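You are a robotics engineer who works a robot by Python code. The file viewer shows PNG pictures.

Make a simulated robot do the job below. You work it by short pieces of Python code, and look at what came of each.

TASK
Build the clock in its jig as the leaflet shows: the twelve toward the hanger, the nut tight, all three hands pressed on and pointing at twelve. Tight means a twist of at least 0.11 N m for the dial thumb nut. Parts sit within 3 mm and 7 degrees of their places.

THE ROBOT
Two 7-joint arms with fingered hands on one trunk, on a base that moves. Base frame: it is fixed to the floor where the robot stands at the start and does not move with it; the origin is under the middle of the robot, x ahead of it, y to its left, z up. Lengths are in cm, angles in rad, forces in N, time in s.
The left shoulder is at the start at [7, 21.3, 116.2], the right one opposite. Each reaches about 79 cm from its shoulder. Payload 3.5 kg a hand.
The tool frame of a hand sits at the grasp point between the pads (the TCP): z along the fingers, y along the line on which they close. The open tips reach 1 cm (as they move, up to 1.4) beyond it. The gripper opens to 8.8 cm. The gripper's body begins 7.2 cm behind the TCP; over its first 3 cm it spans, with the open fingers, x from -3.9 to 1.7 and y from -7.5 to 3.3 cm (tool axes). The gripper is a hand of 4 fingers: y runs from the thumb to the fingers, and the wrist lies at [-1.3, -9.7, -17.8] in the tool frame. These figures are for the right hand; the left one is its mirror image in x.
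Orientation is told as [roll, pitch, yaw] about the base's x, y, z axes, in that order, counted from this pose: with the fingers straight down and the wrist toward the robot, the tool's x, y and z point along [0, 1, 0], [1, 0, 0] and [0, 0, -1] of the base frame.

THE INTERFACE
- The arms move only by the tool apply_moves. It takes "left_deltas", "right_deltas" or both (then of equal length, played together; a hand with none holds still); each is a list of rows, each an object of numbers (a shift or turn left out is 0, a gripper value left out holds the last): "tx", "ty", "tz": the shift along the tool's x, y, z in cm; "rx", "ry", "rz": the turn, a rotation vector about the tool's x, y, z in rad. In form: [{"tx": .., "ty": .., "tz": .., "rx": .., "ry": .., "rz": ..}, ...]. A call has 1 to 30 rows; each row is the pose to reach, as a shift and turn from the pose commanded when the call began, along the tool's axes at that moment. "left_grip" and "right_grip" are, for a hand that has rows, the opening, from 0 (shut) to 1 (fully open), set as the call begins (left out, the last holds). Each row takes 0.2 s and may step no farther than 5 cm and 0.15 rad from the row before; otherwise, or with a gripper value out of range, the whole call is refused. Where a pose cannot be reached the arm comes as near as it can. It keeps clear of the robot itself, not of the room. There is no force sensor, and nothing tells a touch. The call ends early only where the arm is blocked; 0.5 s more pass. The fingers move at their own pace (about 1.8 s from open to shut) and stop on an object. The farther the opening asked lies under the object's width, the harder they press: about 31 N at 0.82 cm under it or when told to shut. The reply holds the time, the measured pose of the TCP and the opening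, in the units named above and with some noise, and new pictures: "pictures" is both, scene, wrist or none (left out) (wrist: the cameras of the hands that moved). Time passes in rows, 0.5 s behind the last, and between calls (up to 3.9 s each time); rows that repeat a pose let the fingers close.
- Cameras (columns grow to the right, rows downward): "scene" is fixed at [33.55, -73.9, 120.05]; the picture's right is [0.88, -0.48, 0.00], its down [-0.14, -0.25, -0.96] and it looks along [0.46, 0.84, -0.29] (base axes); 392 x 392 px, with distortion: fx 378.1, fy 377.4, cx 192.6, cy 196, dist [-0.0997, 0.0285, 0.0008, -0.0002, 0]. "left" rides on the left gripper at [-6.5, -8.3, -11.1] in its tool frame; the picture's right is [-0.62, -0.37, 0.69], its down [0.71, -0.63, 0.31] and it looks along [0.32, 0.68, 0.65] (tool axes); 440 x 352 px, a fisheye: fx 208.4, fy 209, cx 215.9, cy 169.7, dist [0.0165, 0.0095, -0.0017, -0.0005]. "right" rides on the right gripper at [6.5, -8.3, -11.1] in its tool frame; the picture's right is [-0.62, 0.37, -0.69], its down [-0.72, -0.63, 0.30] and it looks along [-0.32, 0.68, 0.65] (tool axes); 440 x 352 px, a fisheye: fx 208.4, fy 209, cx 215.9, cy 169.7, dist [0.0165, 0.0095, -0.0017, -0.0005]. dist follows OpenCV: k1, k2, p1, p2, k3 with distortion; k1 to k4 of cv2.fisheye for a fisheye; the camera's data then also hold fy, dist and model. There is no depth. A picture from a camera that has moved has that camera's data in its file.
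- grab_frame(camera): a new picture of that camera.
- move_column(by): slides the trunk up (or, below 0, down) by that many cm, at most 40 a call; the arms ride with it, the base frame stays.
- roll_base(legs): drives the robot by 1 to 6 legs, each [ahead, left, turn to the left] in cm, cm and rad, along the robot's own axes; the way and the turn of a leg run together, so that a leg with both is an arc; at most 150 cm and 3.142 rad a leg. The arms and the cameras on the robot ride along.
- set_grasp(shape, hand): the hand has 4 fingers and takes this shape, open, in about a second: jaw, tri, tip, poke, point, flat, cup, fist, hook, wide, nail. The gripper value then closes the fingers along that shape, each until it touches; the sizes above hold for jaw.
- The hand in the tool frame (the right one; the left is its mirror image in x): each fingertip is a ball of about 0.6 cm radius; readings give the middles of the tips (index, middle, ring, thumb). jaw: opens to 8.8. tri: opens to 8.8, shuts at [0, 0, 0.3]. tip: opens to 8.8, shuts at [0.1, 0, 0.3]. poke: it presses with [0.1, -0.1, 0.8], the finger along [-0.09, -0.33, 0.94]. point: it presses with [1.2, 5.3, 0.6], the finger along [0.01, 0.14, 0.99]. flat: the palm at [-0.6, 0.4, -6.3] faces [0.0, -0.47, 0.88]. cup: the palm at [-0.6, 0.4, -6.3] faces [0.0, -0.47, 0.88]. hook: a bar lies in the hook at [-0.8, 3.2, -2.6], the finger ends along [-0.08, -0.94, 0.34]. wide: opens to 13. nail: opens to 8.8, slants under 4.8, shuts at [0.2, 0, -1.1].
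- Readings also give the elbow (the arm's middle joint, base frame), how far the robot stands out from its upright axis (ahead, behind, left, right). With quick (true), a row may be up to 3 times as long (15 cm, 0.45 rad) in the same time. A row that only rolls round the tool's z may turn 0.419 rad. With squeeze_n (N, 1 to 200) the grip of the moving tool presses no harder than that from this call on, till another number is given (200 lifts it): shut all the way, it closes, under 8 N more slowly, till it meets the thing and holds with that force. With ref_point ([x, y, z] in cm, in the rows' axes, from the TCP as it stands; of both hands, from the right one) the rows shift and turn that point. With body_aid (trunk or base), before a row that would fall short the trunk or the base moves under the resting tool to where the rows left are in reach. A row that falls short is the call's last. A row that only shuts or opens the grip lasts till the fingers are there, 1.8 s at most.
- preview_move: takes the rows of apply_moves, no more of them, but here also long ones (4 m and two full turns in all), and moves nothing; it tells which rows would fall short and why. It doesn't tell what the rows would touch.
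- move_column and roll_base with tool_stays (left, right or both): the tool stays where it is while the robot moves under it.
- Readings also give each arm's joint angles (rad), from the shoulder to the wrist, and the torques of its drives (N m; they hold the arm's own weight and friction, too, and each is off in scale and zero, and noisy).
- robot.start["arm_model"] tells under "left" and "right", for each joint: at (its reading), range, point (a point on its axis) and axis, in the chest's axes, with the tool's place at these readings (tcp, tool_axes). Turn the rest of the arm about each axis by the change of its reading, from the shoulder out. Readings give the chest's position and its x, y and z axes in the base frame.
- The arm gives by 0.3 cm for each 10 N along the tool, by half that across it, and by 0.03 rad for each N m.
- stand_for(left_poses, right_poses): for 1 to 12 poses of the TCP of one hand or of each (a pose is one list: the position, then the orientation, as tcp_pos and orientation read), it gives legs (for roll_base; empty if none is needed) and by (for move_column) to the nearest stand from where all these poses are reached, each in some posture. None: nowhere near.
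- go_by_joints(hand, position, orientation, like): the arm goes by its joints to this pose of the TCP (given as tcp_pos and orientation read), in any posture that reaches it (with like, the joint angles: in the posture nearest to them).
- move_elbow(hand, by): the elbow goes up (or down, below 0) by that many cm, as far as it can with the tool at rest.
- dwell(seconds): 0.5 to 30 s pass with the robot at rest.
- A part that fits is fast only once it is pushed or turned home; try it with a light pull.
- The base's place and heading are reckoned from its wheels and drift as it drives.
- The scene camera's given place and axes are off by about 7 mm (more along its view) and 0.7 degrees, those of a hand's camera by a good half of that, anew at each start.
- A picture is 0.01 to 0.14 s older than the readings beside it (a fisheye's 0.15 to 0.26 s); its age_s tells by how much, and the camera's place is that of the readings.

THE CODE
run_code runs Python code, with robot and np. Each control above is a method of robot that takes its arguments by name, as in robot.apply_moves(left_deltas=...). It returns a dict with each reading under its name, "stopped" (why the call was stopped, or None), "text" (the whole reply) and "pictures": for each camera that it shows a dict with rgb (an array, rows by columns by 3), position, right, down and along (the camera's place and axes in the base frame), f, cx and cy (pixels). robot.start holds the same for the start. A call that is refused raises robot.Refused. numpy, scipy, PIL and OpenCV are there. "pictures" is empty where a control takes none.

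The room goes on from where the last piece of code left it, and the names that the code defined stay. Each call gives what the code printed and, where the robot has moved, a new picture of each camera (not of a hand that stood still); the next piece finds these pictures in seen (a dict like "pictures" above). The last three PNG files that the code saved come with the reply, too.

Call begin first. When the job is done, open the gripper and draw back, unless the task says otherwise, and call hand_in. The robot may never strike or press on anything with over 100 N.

Request:
begin()

```text
The code runs in /workdir/runs/start0.
time_s: 0.0
left_tcp_pos: [56.9, 7.27, 113.97]
left_orientation: [0.002, 0.0, 0.0]
left_opening: 8.76
left_shape: jaw
left_fingertips: [[-0.46, 4.91, 0.13], [0.92, 4.97, 0.33], [2.3, 5.04, 0.04], [-0.05, -5.03, 0.17]]
left_joint angles: [2.662, 0.038, 0.59, 1.59, 0.602, -0.426, -0.03]
left_joint torques: [11.18, 1.6, 2.05, -4.58, -0.09, 0.46, 0.04]
left_elbow: [22.47, 20.59, 141.01]
right_tcp_pos: [44.37, -26.95, 110.3]
right_orientation: [0.002, 0.002, -0.001]
right_opening: 8.74
right_shape: jaw
right_fingertips: [[0.52, 4.94, 0.19], [-0.89, 5.05, 0.26], [-2.37, 5.1, -0.04], [0.0, -5.01, 0.06]]
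right_joint angles: [2.967, 0.86, 0.552, 2.22, 0.983, -0.14, -0.414]
right_joint torques: [9.4, -4.7, 3.35, -4.58, -0.29, 0.52, -0.06]
right_elbow: [12.94, -42.81, 135.57]
trunk travel left (down, up): [-72.5, 11.5]
robot x, y, heading: [-0.01, 0.32, 0.0]
stands out: [63.3, 26.5, 27.7, 50.5]
chest position: [0.28, -0.27, 116.14]
chest axes: [[1.0, 0.0, -0.0026], [0.0, 1.0, 0.0011], [0.0026, -0.0011, 1.0]]
at 0 s; pictures: scene, right, left
```

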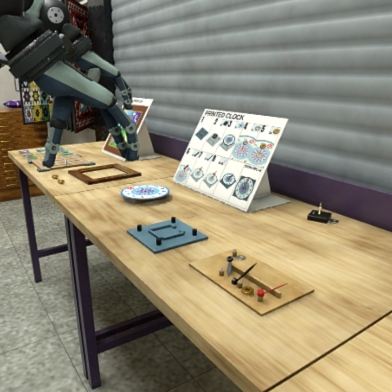

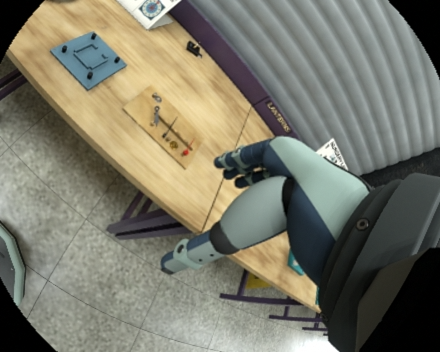

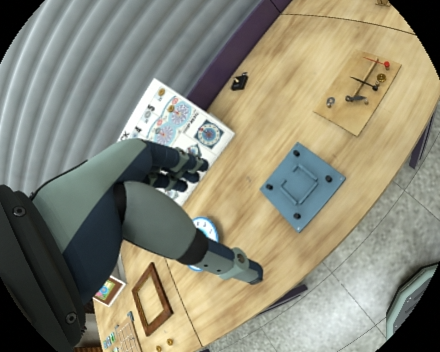

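```python
import cv2, json
from PIL import Image
s=robot.start
print(s.keys())
for k,v in s['pictures'].items():
    print(k,{a:(b if a!='rgb' else b.shape) for a,b in v.items()})
print(s['arm_model'])
def save(img,name,sc=3,box=None):
    if box is not None:
        x0,y0,x1,y1=box; img=img[y0:y1,x0:x1]
    Image.fromarray(img).resize((int(img.shape[1]*sc),int(img.shape[0]*sc)),Image.BICUBIC).save(name)
save(s['pictures']['scene']['rgb'],'a.png',4,(90,90,360,340))
save(s['pictures']['left']['rgb'],'b.png',4,(110,30,420,290))
```

```text
dict_keys(['stopped', 'text', 'time_s', 'left_tcp_pos', 'left_orientation', 'left_opening', 'left_shape', 'left_fingertips', 'left_joint angles', 'left_joint torques', 'left_elbow', 'right_tcp_pos', 'right_orientation', 'right_opening', 'right_shape', 'right_fingertips', 'right_joint angles', 'right_joint torques', 'right_elbow', 'trunk travel left (down, up)', 'robot x, y, heading', 'stands out', 'chest position', 'chest axes', 'pictures', 'arm_model'])
scene {'position': array([ 33.55, -73.9 , 120.05]), 'right': array([ 0.878 , -0.4787,  0.    ]), 'down': array([-0.1389, -0.2548, -0.957 ]), 'along': array([ 0.4581,  0.8402, -0.2902]), 'f': 378.1, 'cx': 192.6, 'cy': 196.0, 'fy': 377.4, 'dist': array([-0.0997,  0.0285,  0.0008, -0.0002,  0.    ]), 'model': 'radial', 'age_s': 0.024, 'rgb': (392, 392, 3)}
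right {'position': array([ 36.  , -20.39, 121.54]), 'right': array([ 0.3685, -0.6206,  0.6922]), 'down': array([-0.6315, -0.7135, -0.3035]), 'along': array([ 0.6822, -0.3253, -0.6548]), 'f': 208.4, 'cx': 215.9, 'cy': 169.7, 'fy': 209.0, 'dist': array([ 0.0165,  0.0095, -0.0017, -0.0005]), 'model': 'fisheye', 'age_s': 0.214, 'rgb': (352, 440, 3)}
left {'position': array([ 48.64,   0.85, 125.11]), 'right': array([-0.3698, -0.6197, -0.6921]), 'down': array([-0.6299,  0.7149, -0.3036]), 'along': array([ 0.683 ,  0.3237, -0.6547]), 'f': 208.4, 'cx': 215.9, 'cy': 169.7, 'fy': 209.0, 'dist': array([ 0.0165,  0.0095, -0.0017, -0.0005]), 'model': 'fisheye', 'age_s': 0.233, 'rgb': (352, 440, 3)}
{'left': {'at': [2.66075, 0.03857, 0.58975, 1.59069, 0.60266, -0.42603, -0.03019], 'range': [[-1.15192, 2.96706], [-0.40143, 2.56563], [-2.56563, 2.56563], [0.03491, 2.51327], [-1.46608, 1.46608], [-2.00713, 2.00713], [-3.00197, 3.00197]], 'point': [[6.7, 14.67, 0.02], [6.7, 21.41, 0.01], [10.77, 21.77, 7.86], [22.43, 20.97, 25.14], [40.16, 8.72, 19.26], [46.53, 8.8, 15.82], [49.86, 8.8, 11.44]], 'axis': [[0.0, -1.0, 0.0011], [-0.8878, 0.0005, 0.4602], [-0.4598, -0.0396, -0.8871], [0.479, 0.8302, -0.2853], [0.4745, 0.0285, 0.8798], [0.024, -0.9995, 0.0195], [-0.6052, 0.001, 0.7961]], 'slides': [False, False, False, False, False, False, False], 'tcp': [56.29, 7.52, -1.92], 'tool_axes': [[0.0001, 1.0, -0.0012], [1.0, -0.0001, 0.0043], [0.0043, -0.0012, -1.0]]}, 'right': {'at': [2.96706, 0.86097, 0.55117, 2.21971, 0.98245, -0.13998, -0.41277], 'range': [[-1.15192, 2.96706], [-0.40143, 2.56563], [-2.56563, 2.56563], [0.03491, 2.51327], [-1.46608, 1.46608], [-2.00713, 2.00713], [-3.00197, 3.00197]], 'point': [[6.7, -14.41, 0.05], [6.7, -21.16, 0.06], [7.68, -27.87, 5.75], [12.61, -42.54, 19.74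], [28.98, -27.51, 17.37], [34.05, -27.92, 12.23], [37.38, -27.93, 7.85]], 'axis': [[0.0, -1.0, 0.0011], [0.9853, -0.0002, -0.1711], [0.1115, -0.7578, 0.6429], [-0.4055, 0.5559, 0.7256], [-0.6371, 0.3974, -0.6605], [-0.3202, -0.9159, -0.2422], [0.6053, -0.0011, -0.796]], 'slides': [False, False, False, False, False, False, False], 'tcp': [43.82, -26.68, -5.51], 'tool_axes': [[0.001, 1.0, -0.0007], [1.0, -0.001, 0.0044], [0.0044, -0.0007, -1.0]]}}
at 0 s; pictures: a.png, b.png
```

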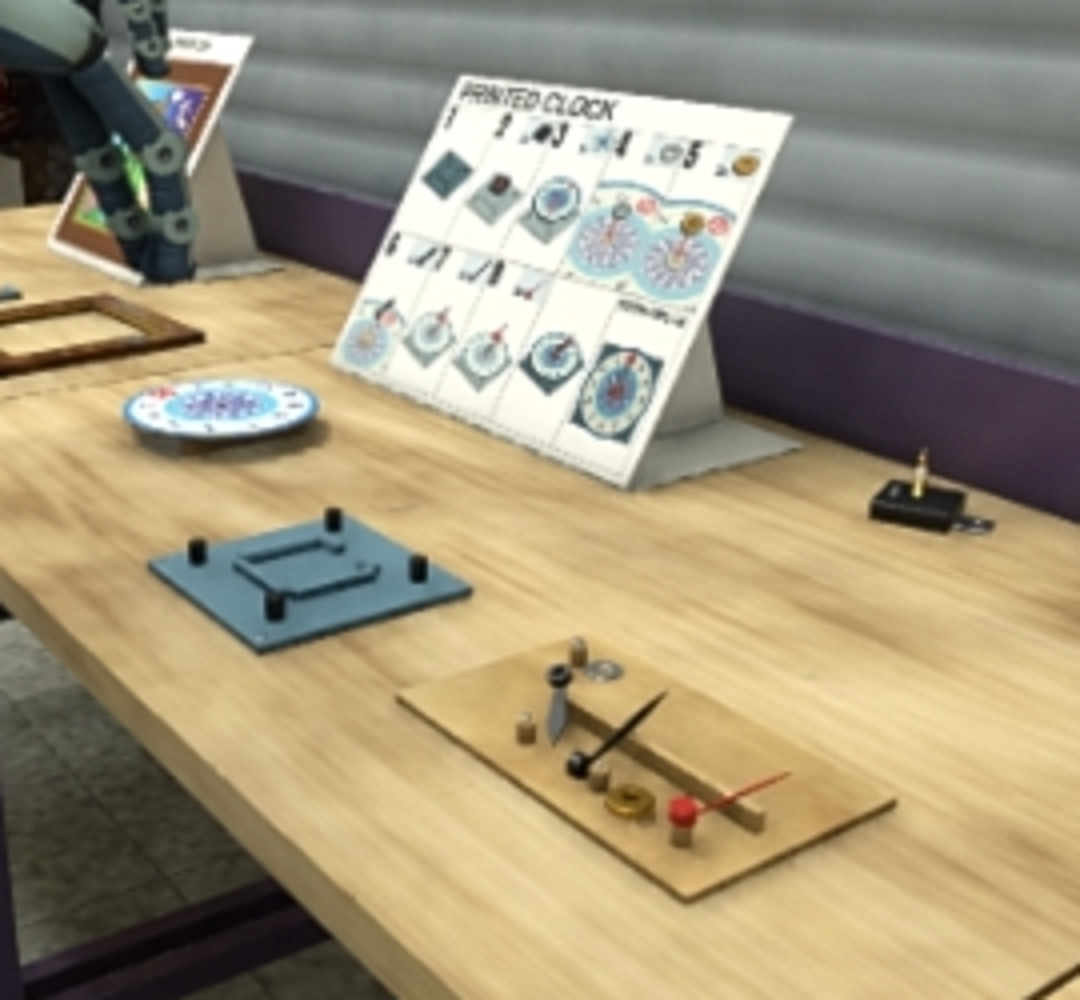

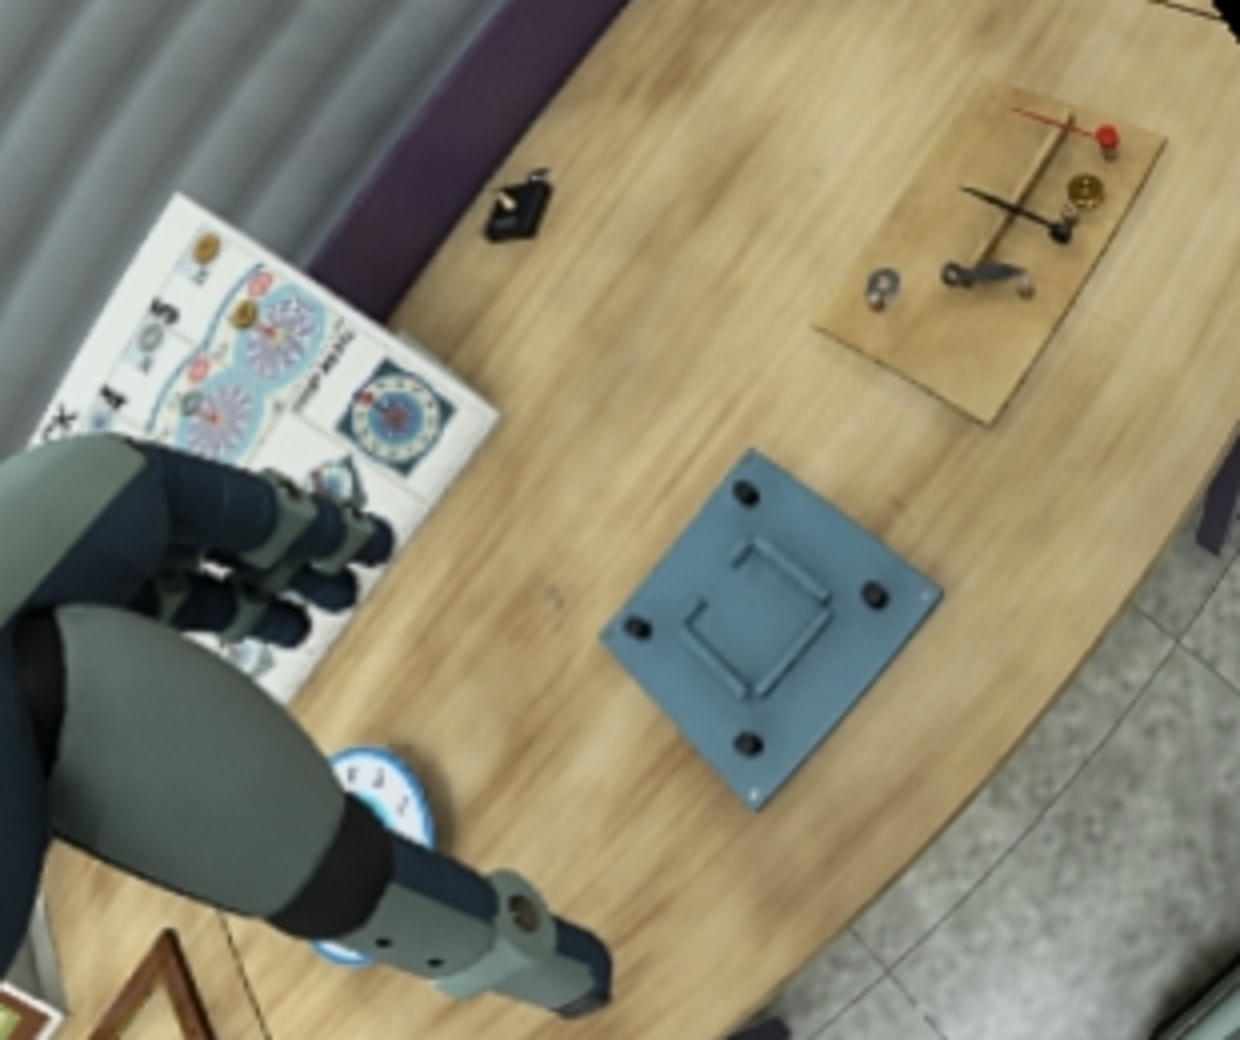

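```python
from scipy.spatial.transform import Rotation as Rot
np.set_printoptions(precision=2,suppress=True,linewidth=150)
def camR(c): return np.array([c['right'],c['down'],c['along']],float)  # rows
def proj(c,P):
    P=np.asarray(P,float); Q=(P-c['position'])@camR(c).T
    x,y,z=Q[...,0],Q[...,1],Q[...,2]; d=c['dist']
    if c['model']=='fisheye':
        r=np.hypot(x,y); th=np.arctan2(r,z); t2=th*th
        td=th*(1+d[0]*t2+d[1]*t2**2+d[2]*t2**3+d[3]*t2**4)
        k=td/np.maximum(r,1e-9); u=x*k; v=y*k
    else:
        a=x/z;b=y/z;r2=a*a+b*b; k=1+d[0]*r2+d[1]*r2**2+d[4]*r2**3
        u=a*k+2*d[2]*a*b+d[3]*(r2+2*a*a); v=b*k+d[2]*(r2+2*b*b)+2*d[3]*a*b
    return np.stack([u*c['f']+c['cx'],v*c['fy']+c['cy']],-1)
def ray(c,uv):
    K=np.array([[c['f'],0,c['cx']],[0,c['fy'],c['cy']],[0,0,1.]])
    uv=np.asarray(uv,float)
    if c['model']=='fisheye':
        u=(uv[0]-c['cx'])/c['f']; v=(uv[1]-c['cy'])/c['fy']; td=np.hypot(u,v); th=td; d=c['dist']
        for i in range(20):
            t2=th*th; th=td/(1+d[0]*t2+d[1]*t2**2+d[2]*t2**3+d[3]*t2**4)
        q=np.array([u/max(td,1e-9)*np.sin(th),v/max(td,1e-9)*np.sin(th),np.cos(th)])
    else:
        p=cv2.undistortPoints(uv.reshape(1,1,2),K,np.array(c['dist'],float)).ravel(); q=np.array([p[0],p[1],1]);
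    q=camR(c).T@q; return q/np.linalg.norm(q)
def onz(c,uv,z):
    r=ray(c,uv); return c['position']+r*(z-c['position'][2])/r[2]
def tri(obs):
    A=np.zeros((3,3));b=np.zeros(3)
    for c,uv in obs:
        r=ray(c,uv);M=np.eye(3)-np.outer(r,r);A+=M;b+=M@c['position']
    P=np.linalg.solve(A,b)
    return P,[float(np.round(np.linalg.norm(proj(c,P)-uv),1)) for c,uv in obs]
S0=s['pictures']['scene'];L0=s['pictures']['left'];R0=s['pictures']['right']
def A(u,v): return (90+(u+.5)/4-.5,90+(v+.5)/4-.5)
def B(u,v): return (110+(u+.5)/4-.5,30+(v+.5)/4-.5)
for n,a,b in [('jig near-right',(260,650),(943,593)),('jig nl',(149,563),(758,810)),('jig fr',(472,590),(752,449)),('board nl',(397,697),(990,423)),('board nr',(686,898),(1167,139)),('mov top',(923,450),(497,195)),('leaf br',(632,488),(499,413)),('leaf tr',(794,115),(178,193)),('red',(683,806),(1107,135)),('nut',(629,798),(1086,190))]:
    print(n,*tri([(S0,A(*a)),(L0,B(*b))]))
```

```text
jig near-right [62.85 -2.19 83.52] [0.5, 0.6]
jig nl [61.25 12.02 83.99] [0.7, 0.9]
jig fr [77.43 -0.76 83.59] [0.8, 0.8]
board nl [ 67.16 -10.53  83.32] [0.3, 0.3]
board nr [ 69.31 -32.07  83.06] [0.4, 0.3]
mov top [111.8   -3.75  87.48] [3.2, 2.6]
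leaf br [97.06  9.65 83.52] [1.3, 1.3]
leaf tr [111.72  11.04 109.53] [1.8, 1.7]
red [ 71.5  -28.87  85.13] [0.5, 0.4]
nut [ 71.13 -25.51  83.9 ] [0.4, 0.4]
at 0 s; pictures: none, as the robot has not moved
```

```python
def ortho(c,z,cx,cy,half,ppc=10,grid=5,img=None):
    # top view: up=+x, left=+y
    n=int(2*half*ppc); i=(np.arange(n)+.5)/ppc
    X=(cx+half-i)[:,None]+0*i[None,:]; Y=(cy+half-i)[None,:]+0*i[:,None]
    uv=proj(c,np.stack([X,Y,0*X+z],-1)).astype(np.float32)
    o=cv2.remap(c['rgb'] if img is None else img,uv[...,0],uv[...,1],cv2.INTER_CUBIC)
    o=np.ascontiguousarray(o)
    if grid:
        for g in np.arange(np.ceil((cx-half)/grid)*grid,cx+half,grid):
            r=int((cx+half-g)*ppc); cv2.line(o,(0,r),(12,r),(255,0,0),1); cv2.putText(o,'%g'%round(g,2),(13,r+4),0,.4,(255,0,0),1)
            for h in np.arange(np.ceil((cy-half)/grid)*grid,cy+half,grid):
                cc=int((cy+half-h)*ppc); cv2.circle(o,(cc,r),1,(255,0,0),-1)
        for h in np.arange(np.ceil((cy-half)/grid)*grid,cy+half,grid):
            cc=int((cy+half-h)*ppc); cv2.line(o,(cc,0),(cc,12),(255,0,0),1); cv2.putText(o,'%g'%round(h,2),(cc-10,24),0,.4,(255,0,0),1)
    return o
def sv(o,name): Image.fromarray(o).save(name)
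sv(ortho(L0,83.2,80,0,45,11),'a.png'); sv(ortho(R0,83.2,80,0,45,11),'b.png'); sv(ortho(S0,83.2,80,0,45,11),'c.png')
```

```text
at 0 s; pictures: a.png, b.png, c.png
```

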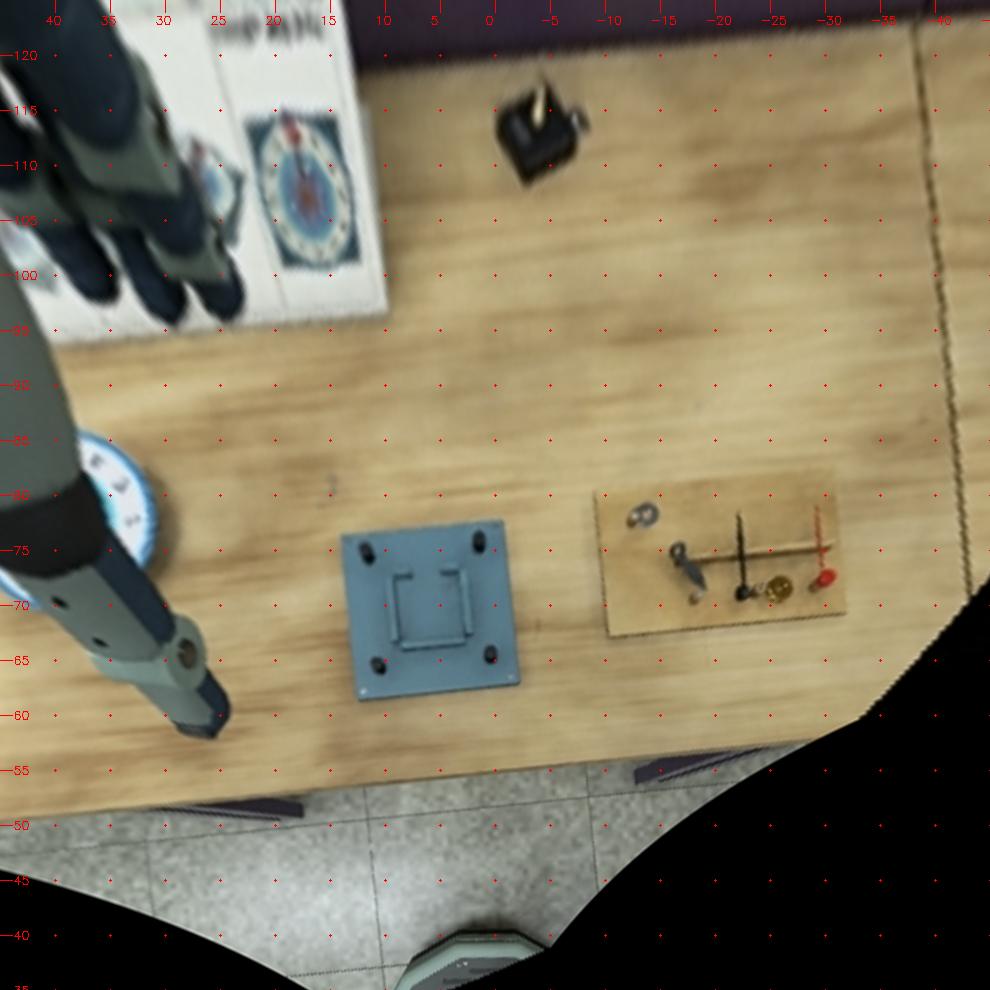

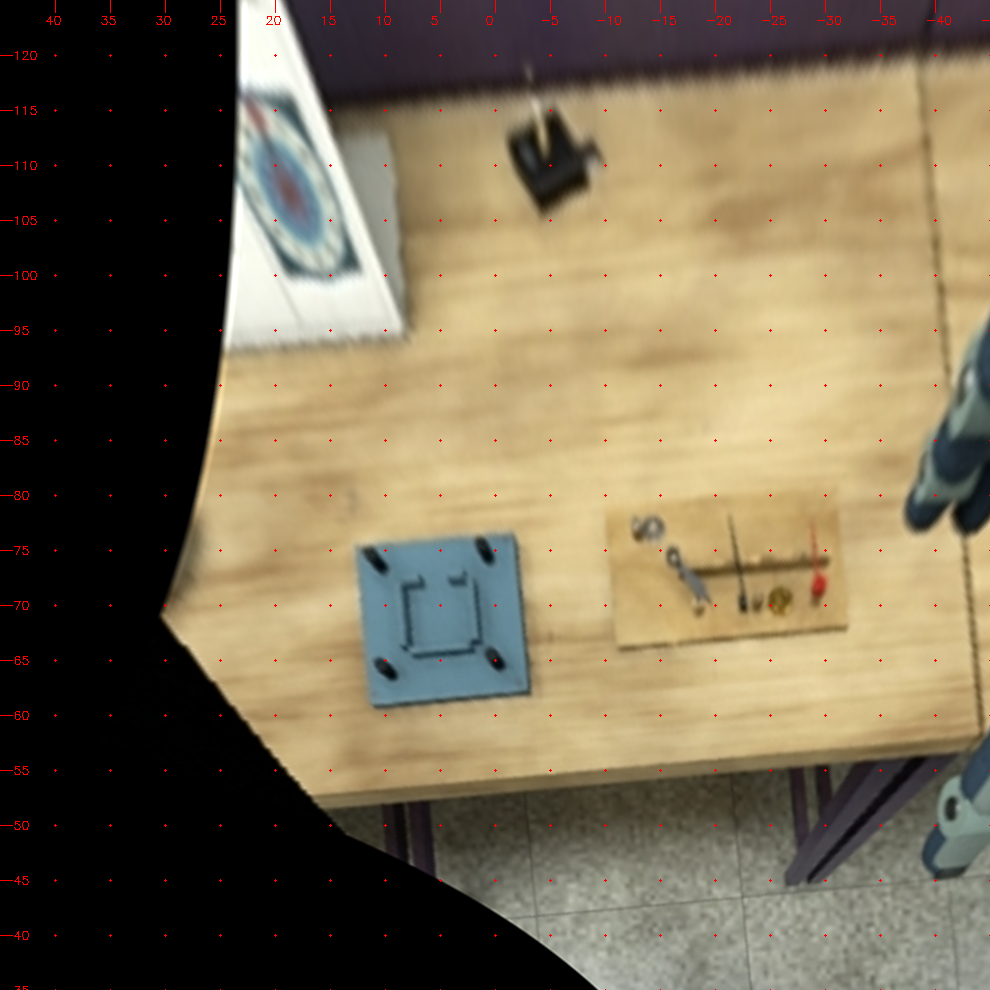

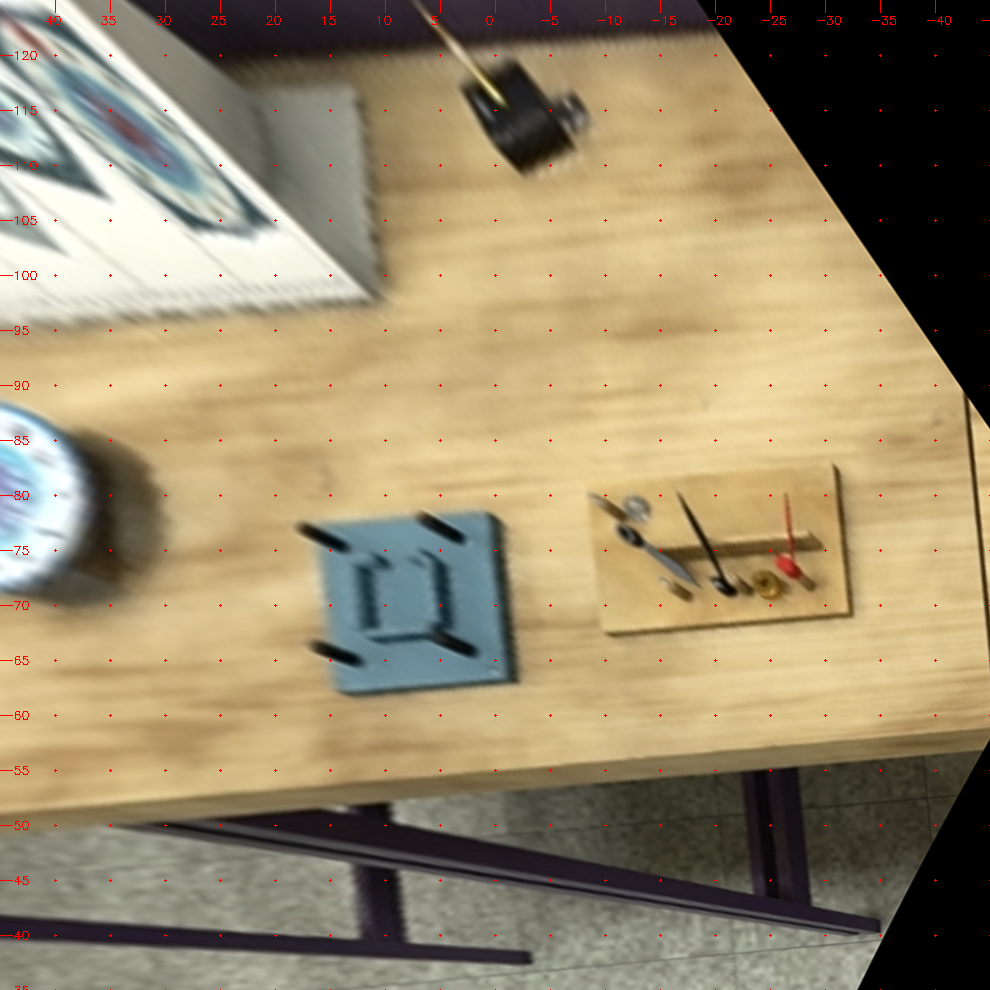

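```python
RB=np.array([[0,1,0],[1,0,0],[0,0,-1.]]).T
def o2R(o): return Rot.from_euler('xyz',o).as_matrix()@RB
def R2o(R): return Rot.from_matrix(R@RB.T).as_euler('xyz')
last=dict(s)
CMD={h:(np.array(s[h+'_tcp_pos'],float),o2R(s[h+'_orientation'])) for h in('left','right')}
def meas(h,r=None):
    r=r or last; return np.array(r[h+'_tcp_pos'],float),o2R(r[h+'_orientation'])
def upd(r):
    for k,v in r.items():
        if k!='pictures': last[k]=v
    if r.get('stopped'): print('STOPPED:',r['stopped'])
    return r
def sync(h=None):
    for k in ([h] if h else ['left','right']): CMD[k]=meas(k)
def st(h):
    print(h,'t',last['time_s'],'pos',last[h+'_tcp_pos'],'ori',last[h+'_orientation'],'open',last[h+'_opening'],'| cmd',CMD[h][0],np.round(R2o(CMD[h][1]),3).tolist())
def rowsof(h,poses):
    p0,R0_=CMD[h]; out=[]
    for p,R in poses:
        t=R0_.T@(p-p0); rv=Rot.from_matrix(R0_.T@R).as_rotvec()
        out.append(dict(zip(['tx','ty','tz','rx','ry','rz'],map(float,list(t)+list(rv)))))
    return out
def interp(p0,R0_,p1,R1,step=3,astep=.1,n=None):
    rv=Rot.from_matrix(R0_.T@R1).as_rotvec()
    n=n or max(1,int(np.ceil(max(np.linalg.norm(p1-p0)/step,np.linalg.norm(rv)/astep)-1e-6)))
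    return [(p0+(p1-p0)*k/n,R0_@Rot.from_rotvec(rv*k/n).as_matrix()) for k in range(1,n+1)]
def play(h,poses,grip=None,pics=None,**kw):
    r=None
    for i in range(0,len(poses),30):
        ch=poses[i:i+30]; a={h+'_deltas':rowsof(h,ch)}
        if grip is not None: a[h+'_grip']=float(grip)
        if pics and i+30>=len(poses): a['pictures']=pics
        r=upd(robot.apply_moves(**a,**kw)); CMD[h]=ch[-1]
        if r['stopped'] or 'short' in r['text']:
            print(r['text']); sync(h); break
    return r
def asR(o,h):
    if o is None: return CMD[h][1]
    o=np.asarray(o,float); return o if o.shape==(3,3) else o2R(o)
def mv(h,p=None,o=None,step=3,astep=.1,grip=None,pics=None,n=None,hold=0,**kw):
    p=CMD[h][0] if p is None else np.array(p,float); R=asR(o,h)
    ps=interp(*CMD[h],p,R,step,astep,n); ps+= [ps[-1]]*hold
    return play(h,ps,grip,pics,**kw)
def rel(h,d,**kw): return mv(h,CMD[h][0]+np.array(d,float),**kw)
def prev(h,poses):
    r=robot.preview_move(**{h+'_deltas':rowsof(h,[(np.array(p,float),asR(o,h)) for p,o in poses])}); return r['text']
for pit in (0,-0.3,-0.5):
  for yaw in (0,0.5,-0.5):
    r=robot.stand_for(right_poses=[[110,-4,85,0,pit,yaw],[110,-4,95,0,pit,yaw]]); print(pit,yaw,r['text'] if r else r)
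print(prev('left',[([62,25,115],[0,-.4,0])]))
```

```text
0 0 legs: [[52.5, 0.0, 0.0]]
by: 0.0
0 0.5 legs: [[52.5, 0.0, 0.0]]
by: 0.0
0 -0.5 legs: [[52.5, 7.5, 0.0]]
by: 0.0
-0.3 0 legs: [[45.0, 7.5, 0.0]]
by: 0.0
-0.3 0.5 legs: [[45.0, 0.0, 0.0]]
by: -10.0
-0.3 -0.5 legs: [[45.0, 15.0, 0.0]]
by: -10.0
-0.5 0 legs: [[45.0, 7.5, 0.0]]
by: 0.0
-0.5 0.5 legs: [[45.0, 0.0, 0.0]]
by: -10.0
-0.5 -0.5 legs: [[45.0, 7.5, 0.0]]
by: -10.0
every row is in reach
left fingertips at the last pose, as now bent (base frame): [[66.5, 24.6, 116.7], [66.6, 26.0, 116.7], [66.5, 27.4, 117.0], [57.3, 25.1, 113.0]]
at 0 s; pictures: scene
```

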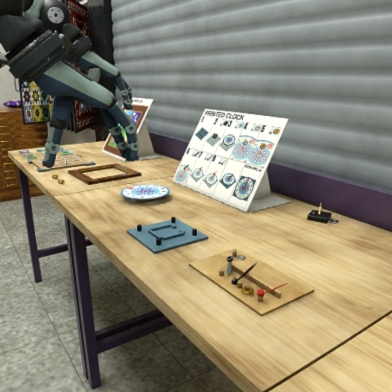

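```python
print('leg feet',onz(S0,(95,386),0),onz(S0,(38,281),0),onz(R0,(110,232),0),onz(R0,(222,297),0))
r=mv('left',[66,40,112],[0,-.3,0.1])
st('left')
c=robot.grab_frame(camera='left')['pictures']['left']
save(c['rgb'],'a.png',3)
save(R0['rgb'],'b.png',3)
```

```text
leg feet [56.84 53.62 -0.  ] [ 47.59 157.09   0.  ] [ 63.41 -42.52   0.  ] [  73.24 -141.58    0.  ]
left t 3.5 pos [65.94, 40.04, 111.85] ori [-0.001, -0.297, 0.1] open 8.76 | cmd [ 66.  40. 112.] [0.0, -0.3, 0.1]
at 4 s; pictures: scene, left, a.png, b.png
```

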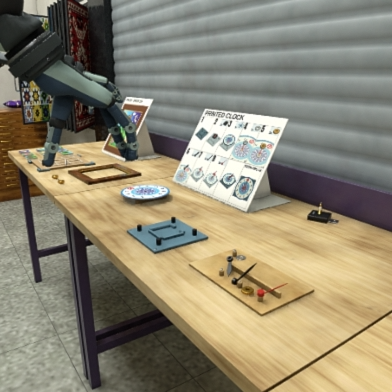

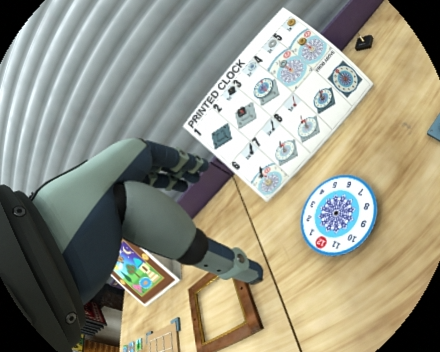

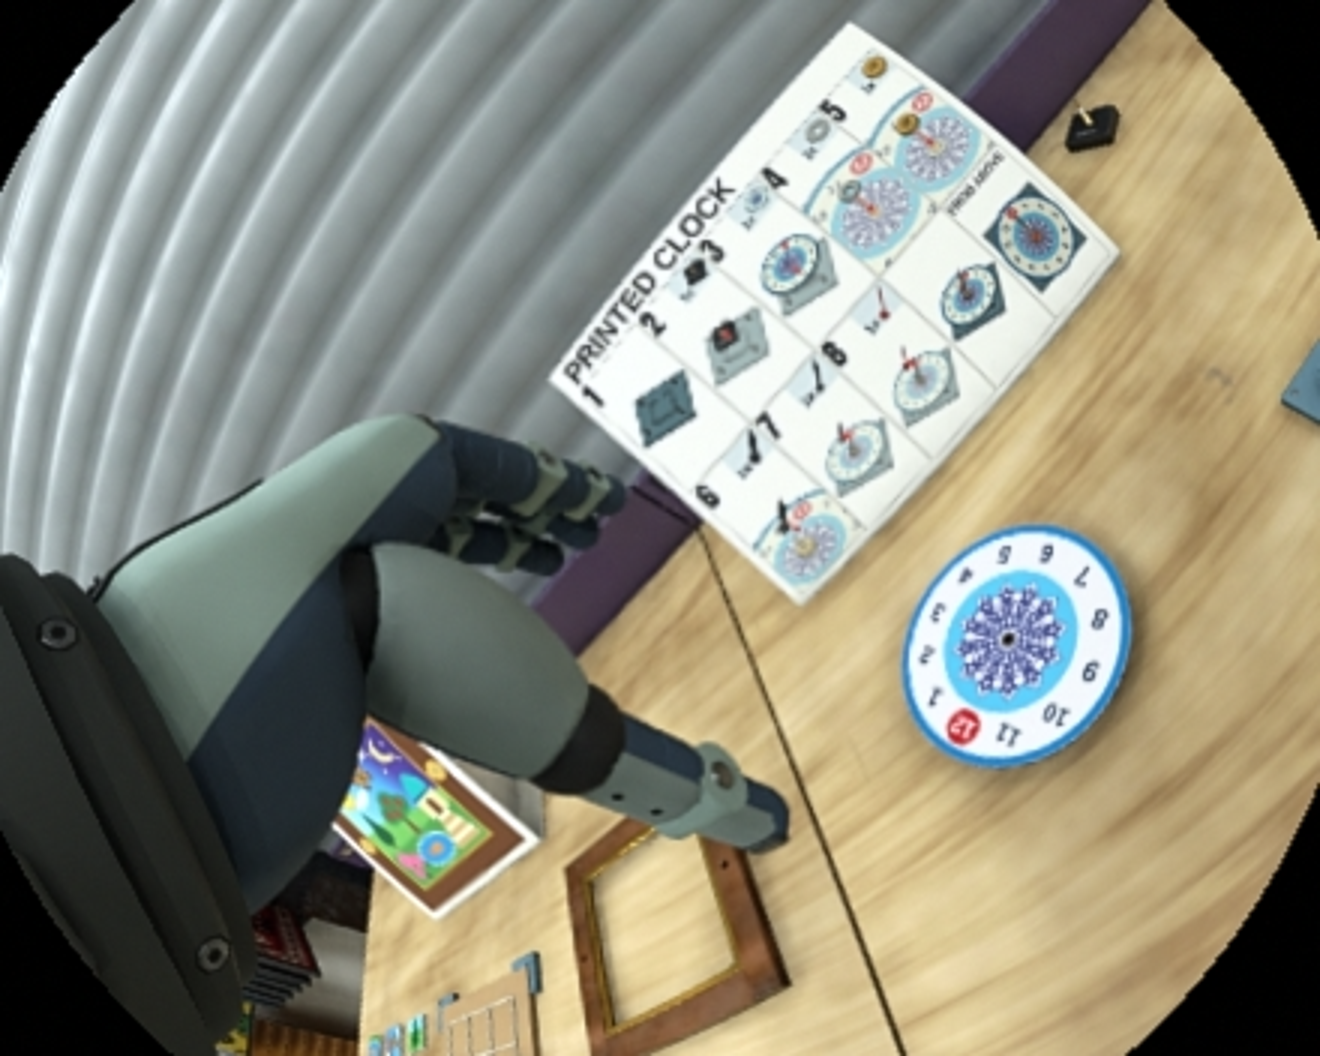

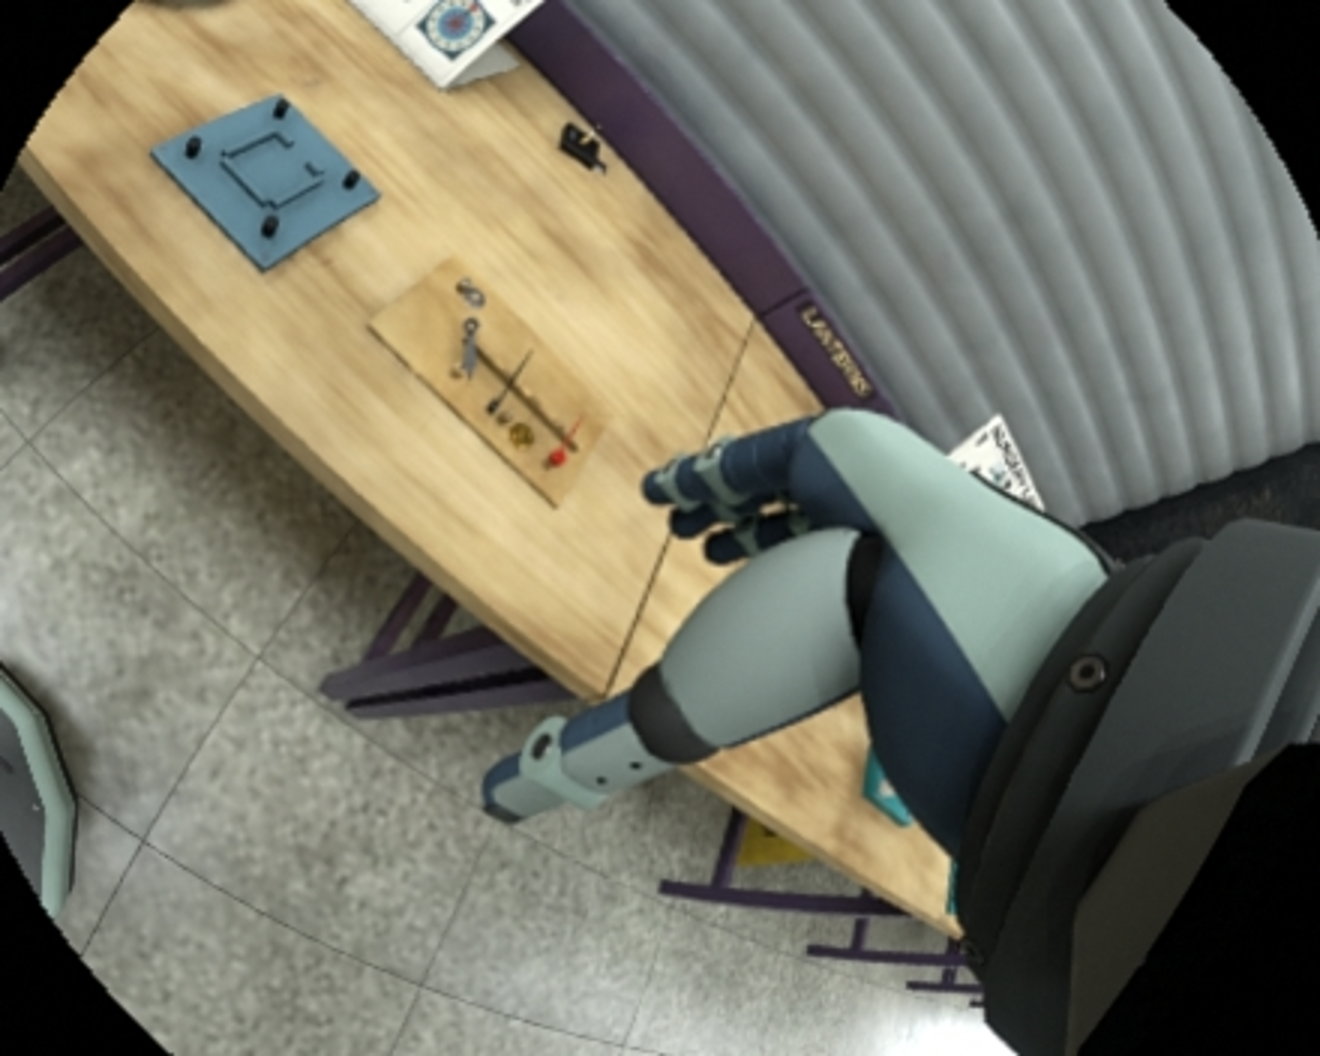

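```python
print(prev('right',[([48,-22,110],[0,0,1.3])]))
r=mv('right',[48,-22,110],[0,0,1.3]); st('right')
cR=robot.grab_frame(camera='right')['pictures']['right']
save(cR['rgb'],'a.png',2.5)
print(prev('left',[([78,45,108],[0,-.6,0.1])]))
```

```text
every row is in reach
right fingertips at the last pose, as now bent (base frame): [[48.7, -17.0, 109.9], [50.1, -17.3, 109.8], [51.5, -17.7, 110.1], [46.6, -26.7, 110.1]]
right t 7.3 pos [47.82, -21.89, 110.16] ori [0.002, 0.002, 1.298] open 8.74 | cmd [ 48. -22. 110.] [0.0, 0.0, 1.3]
every row is in reach
left fingertips at the last pose, as now bent (base frame): [[82.0, 45.0, 110.6], [82.0, 46.4, 110.5], [81.7, 47.8, 110.8], [73.8, 44.7, 105.1]]
at 7 s; pictures: scene, right, a.png
```

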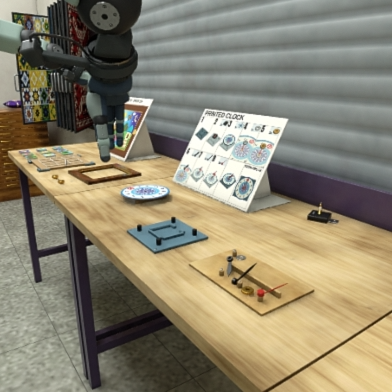

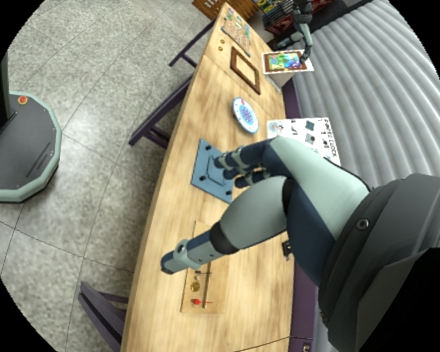

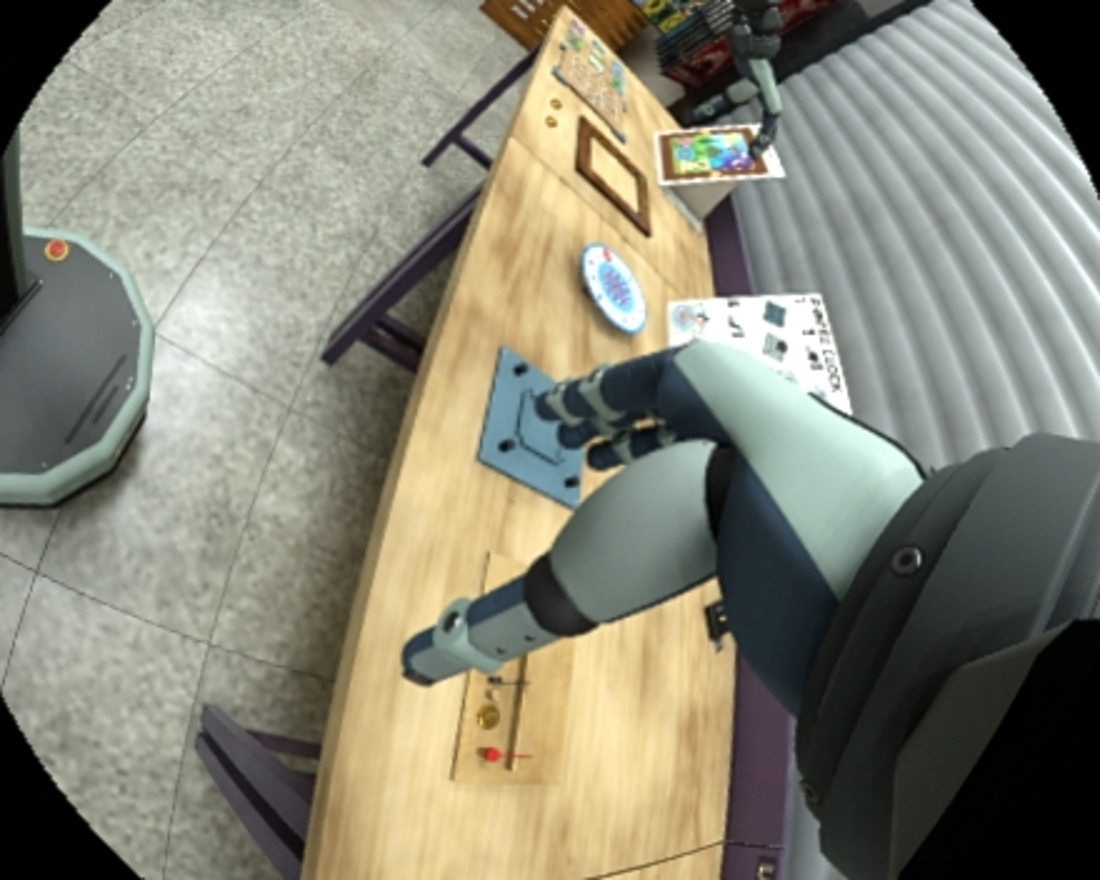

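```python
Rt=Rot.from_rotvec([0,.7,0]).as_matrix()@o2R([0,0,1.3])
t=prev('right',[([42,-20,110],Rt)]); print(t)
if 'every row' in t:
    mv('right',[42,-20,110],Rt); st('right')
cR=robot.grab_frame(camera='right')['pictures']['right']
save(cR['rgb'],'a.png',2.5)
mv('left',[78,45,108],[0,-.6,0.1]); st('left')
c=robot.grab_frame(camera='left')['pictures']['left']
save(c['rgb'],'b.png',3)
```

```text
every row is in reach
right fingertips at the last pose, as now bent (base frame): [[42.4, -15.0, 109.4], [43.4, -15.3, 108.5], [44.6, -15.7, 107.8], [40.8, -24.7, 110.9]]
right t 9.3 pos [41.92, -19.8, 110.11] ori [0.682, 0.176, 1.362] open 8.74 | cmd [ 42. -20. 110.] [0.682, 0.173, 1.362]
left t 11.4 pos [77.89, 45.3, 107.97] ori [-0.003, -0.595, 0.099] open 8.76 | cmd [ 78.  45. 108.] [0.0, -0.6, 0.1]
at 11 s; pictures: scene, right, left, a.png, b.png
```

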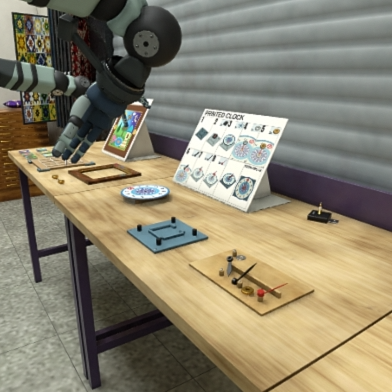

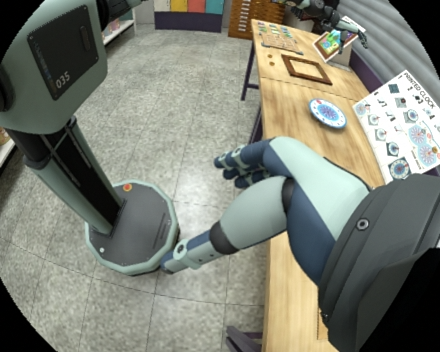

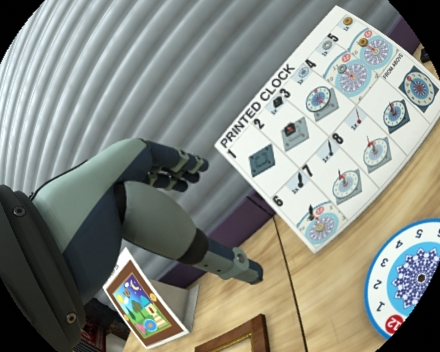

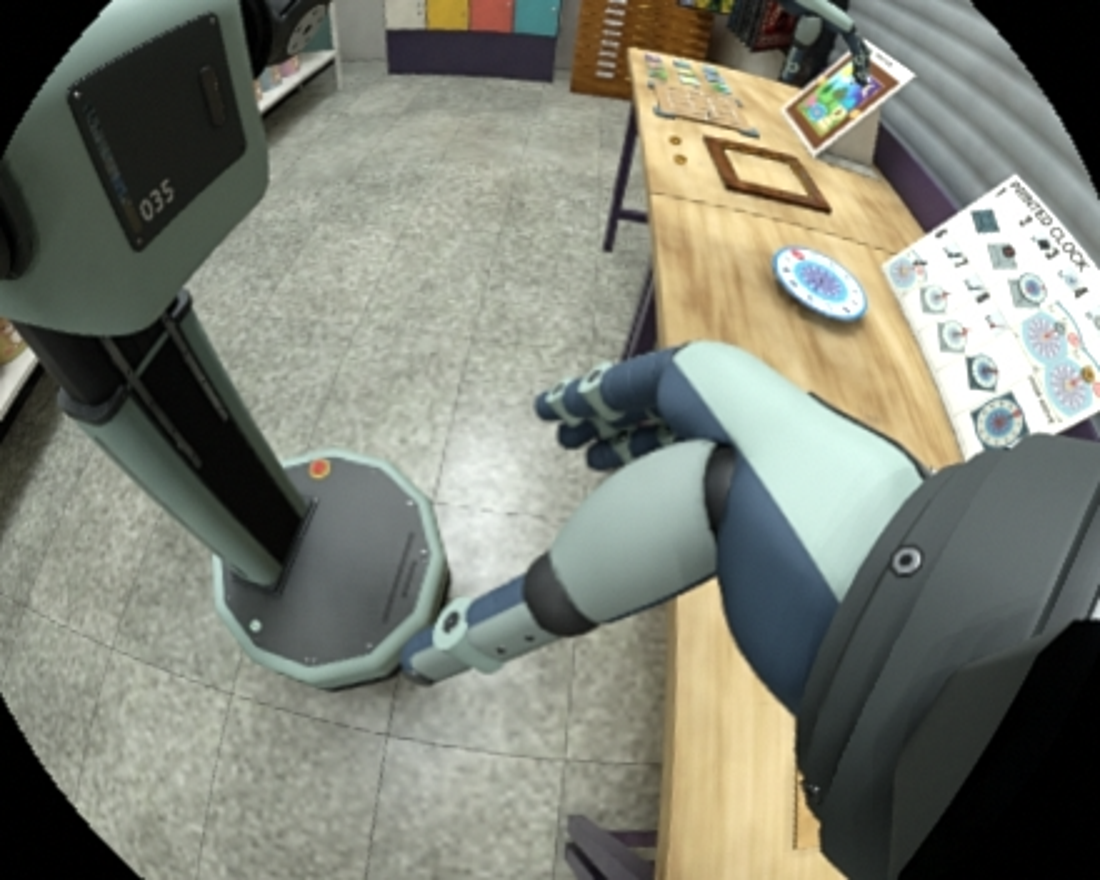

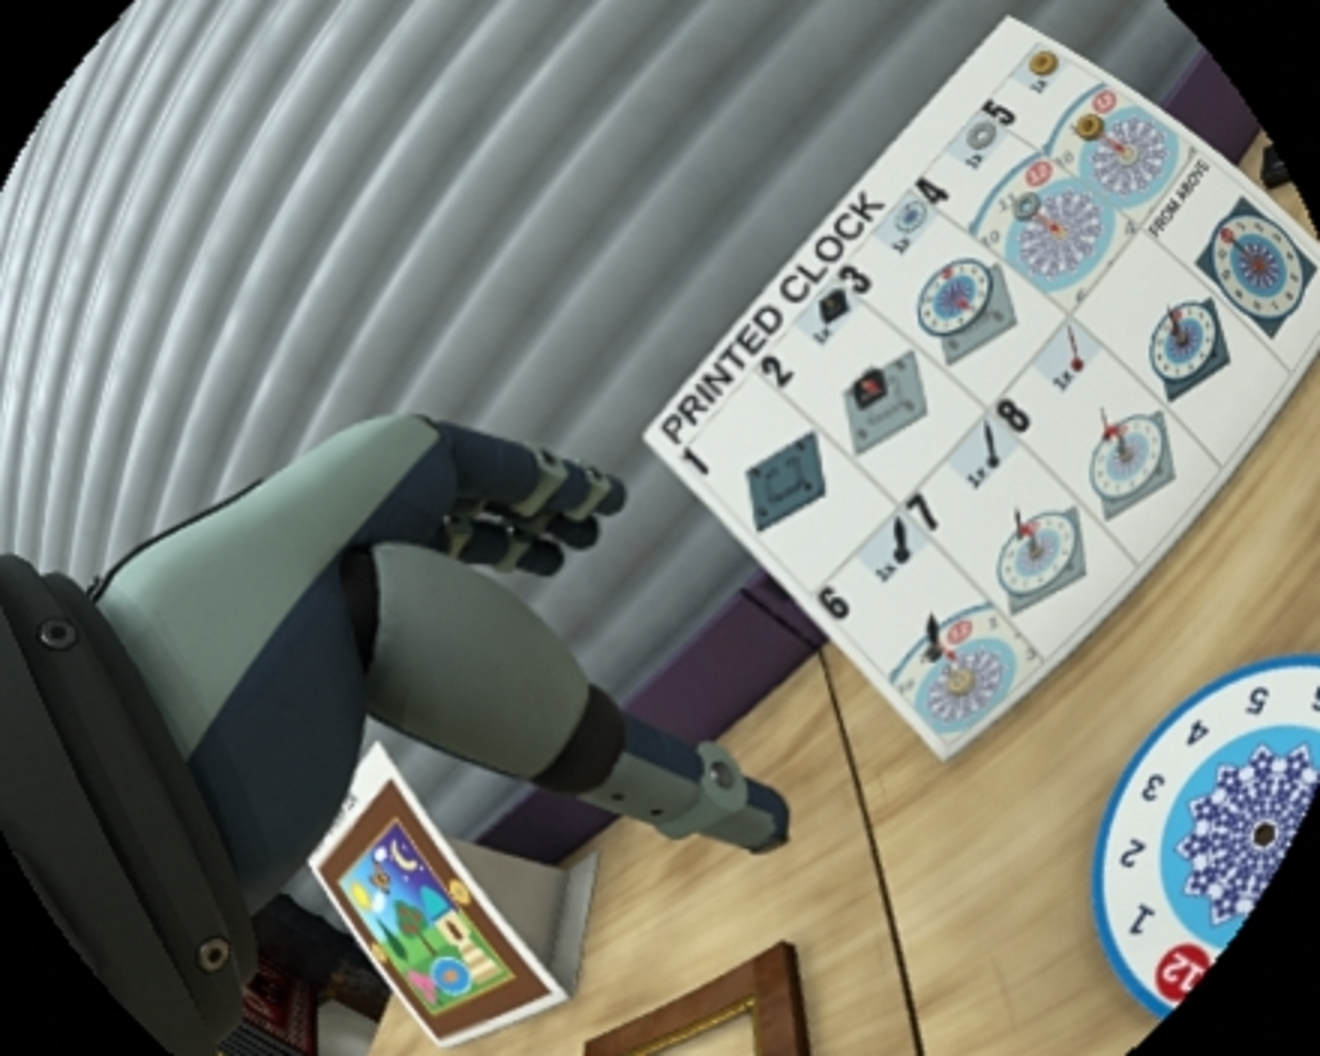

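```python
mv('right',[44,-24,110],[0,0,0.3]); st('right')
mv('left',[56,38,108],[0,-.5,0.1]); st('left')
r=upd(robot.roll_base(legs=[[22,0,0]])); print(r['text']); sync()
```

```text
right t 14.5 pos [43.8, -23.94, 110.18] ori [-0.003, -0.004, 0.296] open 8.74 | cmd [ 44. -24. 110.] [-0.0, 0.0, 0.3]
left t 17.4 pos [55.87, 38.15, 108.06] ori [-0.001, -0.498, 0.101] open 8.76 | cmd [ 56.  38. 108.] [0.0, -0.5, 0.1]
time_s: 19.9
left_tcp_pos: [77.73, 38.49, 108.07]
left_orientation: [-0.002, -0.499, 0.107]
left_opening: 8.76
left_shape: jaw
left_fingertips: [[-0.46, 4.91, 0.13], [0.92, 4.97, 0.33], [2.3, 5.04, 0.04], [-0.05, -5.03, 0.17]]
left_joint angles: [2.922, 0.831, -0.098, 2.046, 0.126, 0.4, -0.747]
left_joint torques: [8.25, -9.58, 4.75, -2.61, -1.04, 0.51, -0.03]
left_elbow: [35.95, 43.61, 134.93]
right_tcp_pos: [66.22, -23.52, 110.19]
right_orientation: [-0.002, -0.001, 0.304]
right_opening: 8.74
right_shape: jaw
right_fingertips: [[0.52, 4.94, 0.19], [-0.89, 5.05, 0.26], [-2.37, 5.1, -0.04], [0.0, -5.01, 0.06]]
right_joint angles: [2.723, 1.051, 0.911, 2.206, 1.107, -0.169, -0.709]
right_joint torques: [10.62, -4.63, 3.9, -3.64, -0.4, 0.41, -0.03]
right_elbow: [37.73, -45.57, 130.89]
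trunk travel left (down, up): [-72.5, 11.5]
robot x, y, heading: [22.26, -0.59, 0.007]
stands out: [61.2, 26.5, 50.7, 53.1]
chest position: [22.48, 0.12, 116.11]
chest axes: [[1.0, 0.0065, -0.0024], [-0.0065, 1.0, -0.0002], [0.0024, 0.0002, 1.0]]
at 20 s; pictures: scene, right, left
```

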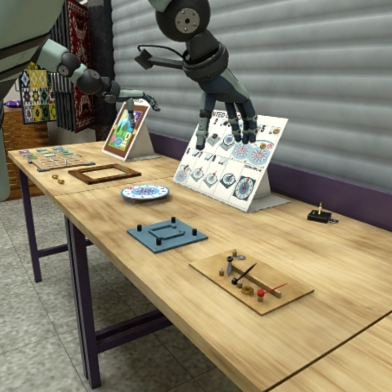

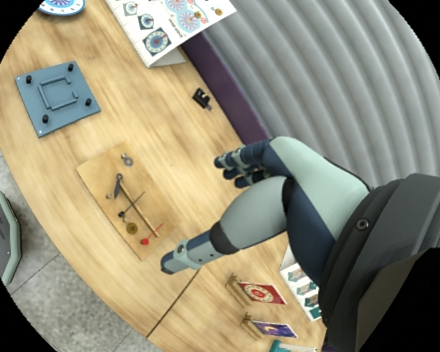

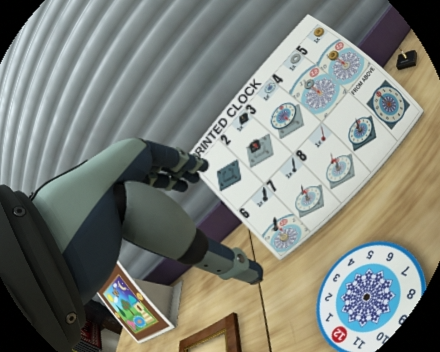

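```python
def G(h): return robot.grab_frame(camera=h)['pictures'][h]
def planeview(c,O,U,V,w,hh,ppc=20):
    # O top-left; U right; V down
    i=(np.arange(int(w*ppc))+.5)/ppc; j=(np.arange(int(hh*ppc))+.5)/ppc
    P=np.array(O)[None,None]+i[None,:,None]*np.array(U)[None,None]+j[:,None,None]*np.array(V)[None,None]
    uv=proj(c,P).astype(np.float32)
    return cv2.remap(c['rgb'],uv[...,0],uv[...,1],cv2.INTER_CUBIC)
U=np.array([0.085,-1,0]);U/=np.linalg.norm(U); V=np.array([-14.2,-1.2,-26]);V/=np.linalg.norm(V)
O=np.array([96.5,9.6,83.3])-U*42-V*31
mv('left',[94,45,108],[0,-.45,0.1]); st('left'); c1=G('left')
mv('left',[95,29,108],[0,-.45,0.1]); st('left'); c2=G('left')
sv(planeview(c1,O,U,V,44,33,28),'a.png'); sv(planeview(c2,O,U,V,44,33,28),'b.png')
```

```text
left t 21.6 pos [94.07, 44.84, 107.87] ori [-0.003, -0.45, 0.099] open 8.76 | cmd [ 94.  45. 108.] [0.0, -0.45, 0.1]
left t 23.3 pos [94.95, 28.8, 107.71] ori [-0.001, -0.45, 0.098] open 8.76 | cmd [ 95.  29. 108.] [0.0, -0.45, 0.1]
at 23 s; pictures: scene, left, a.png, b.png
```

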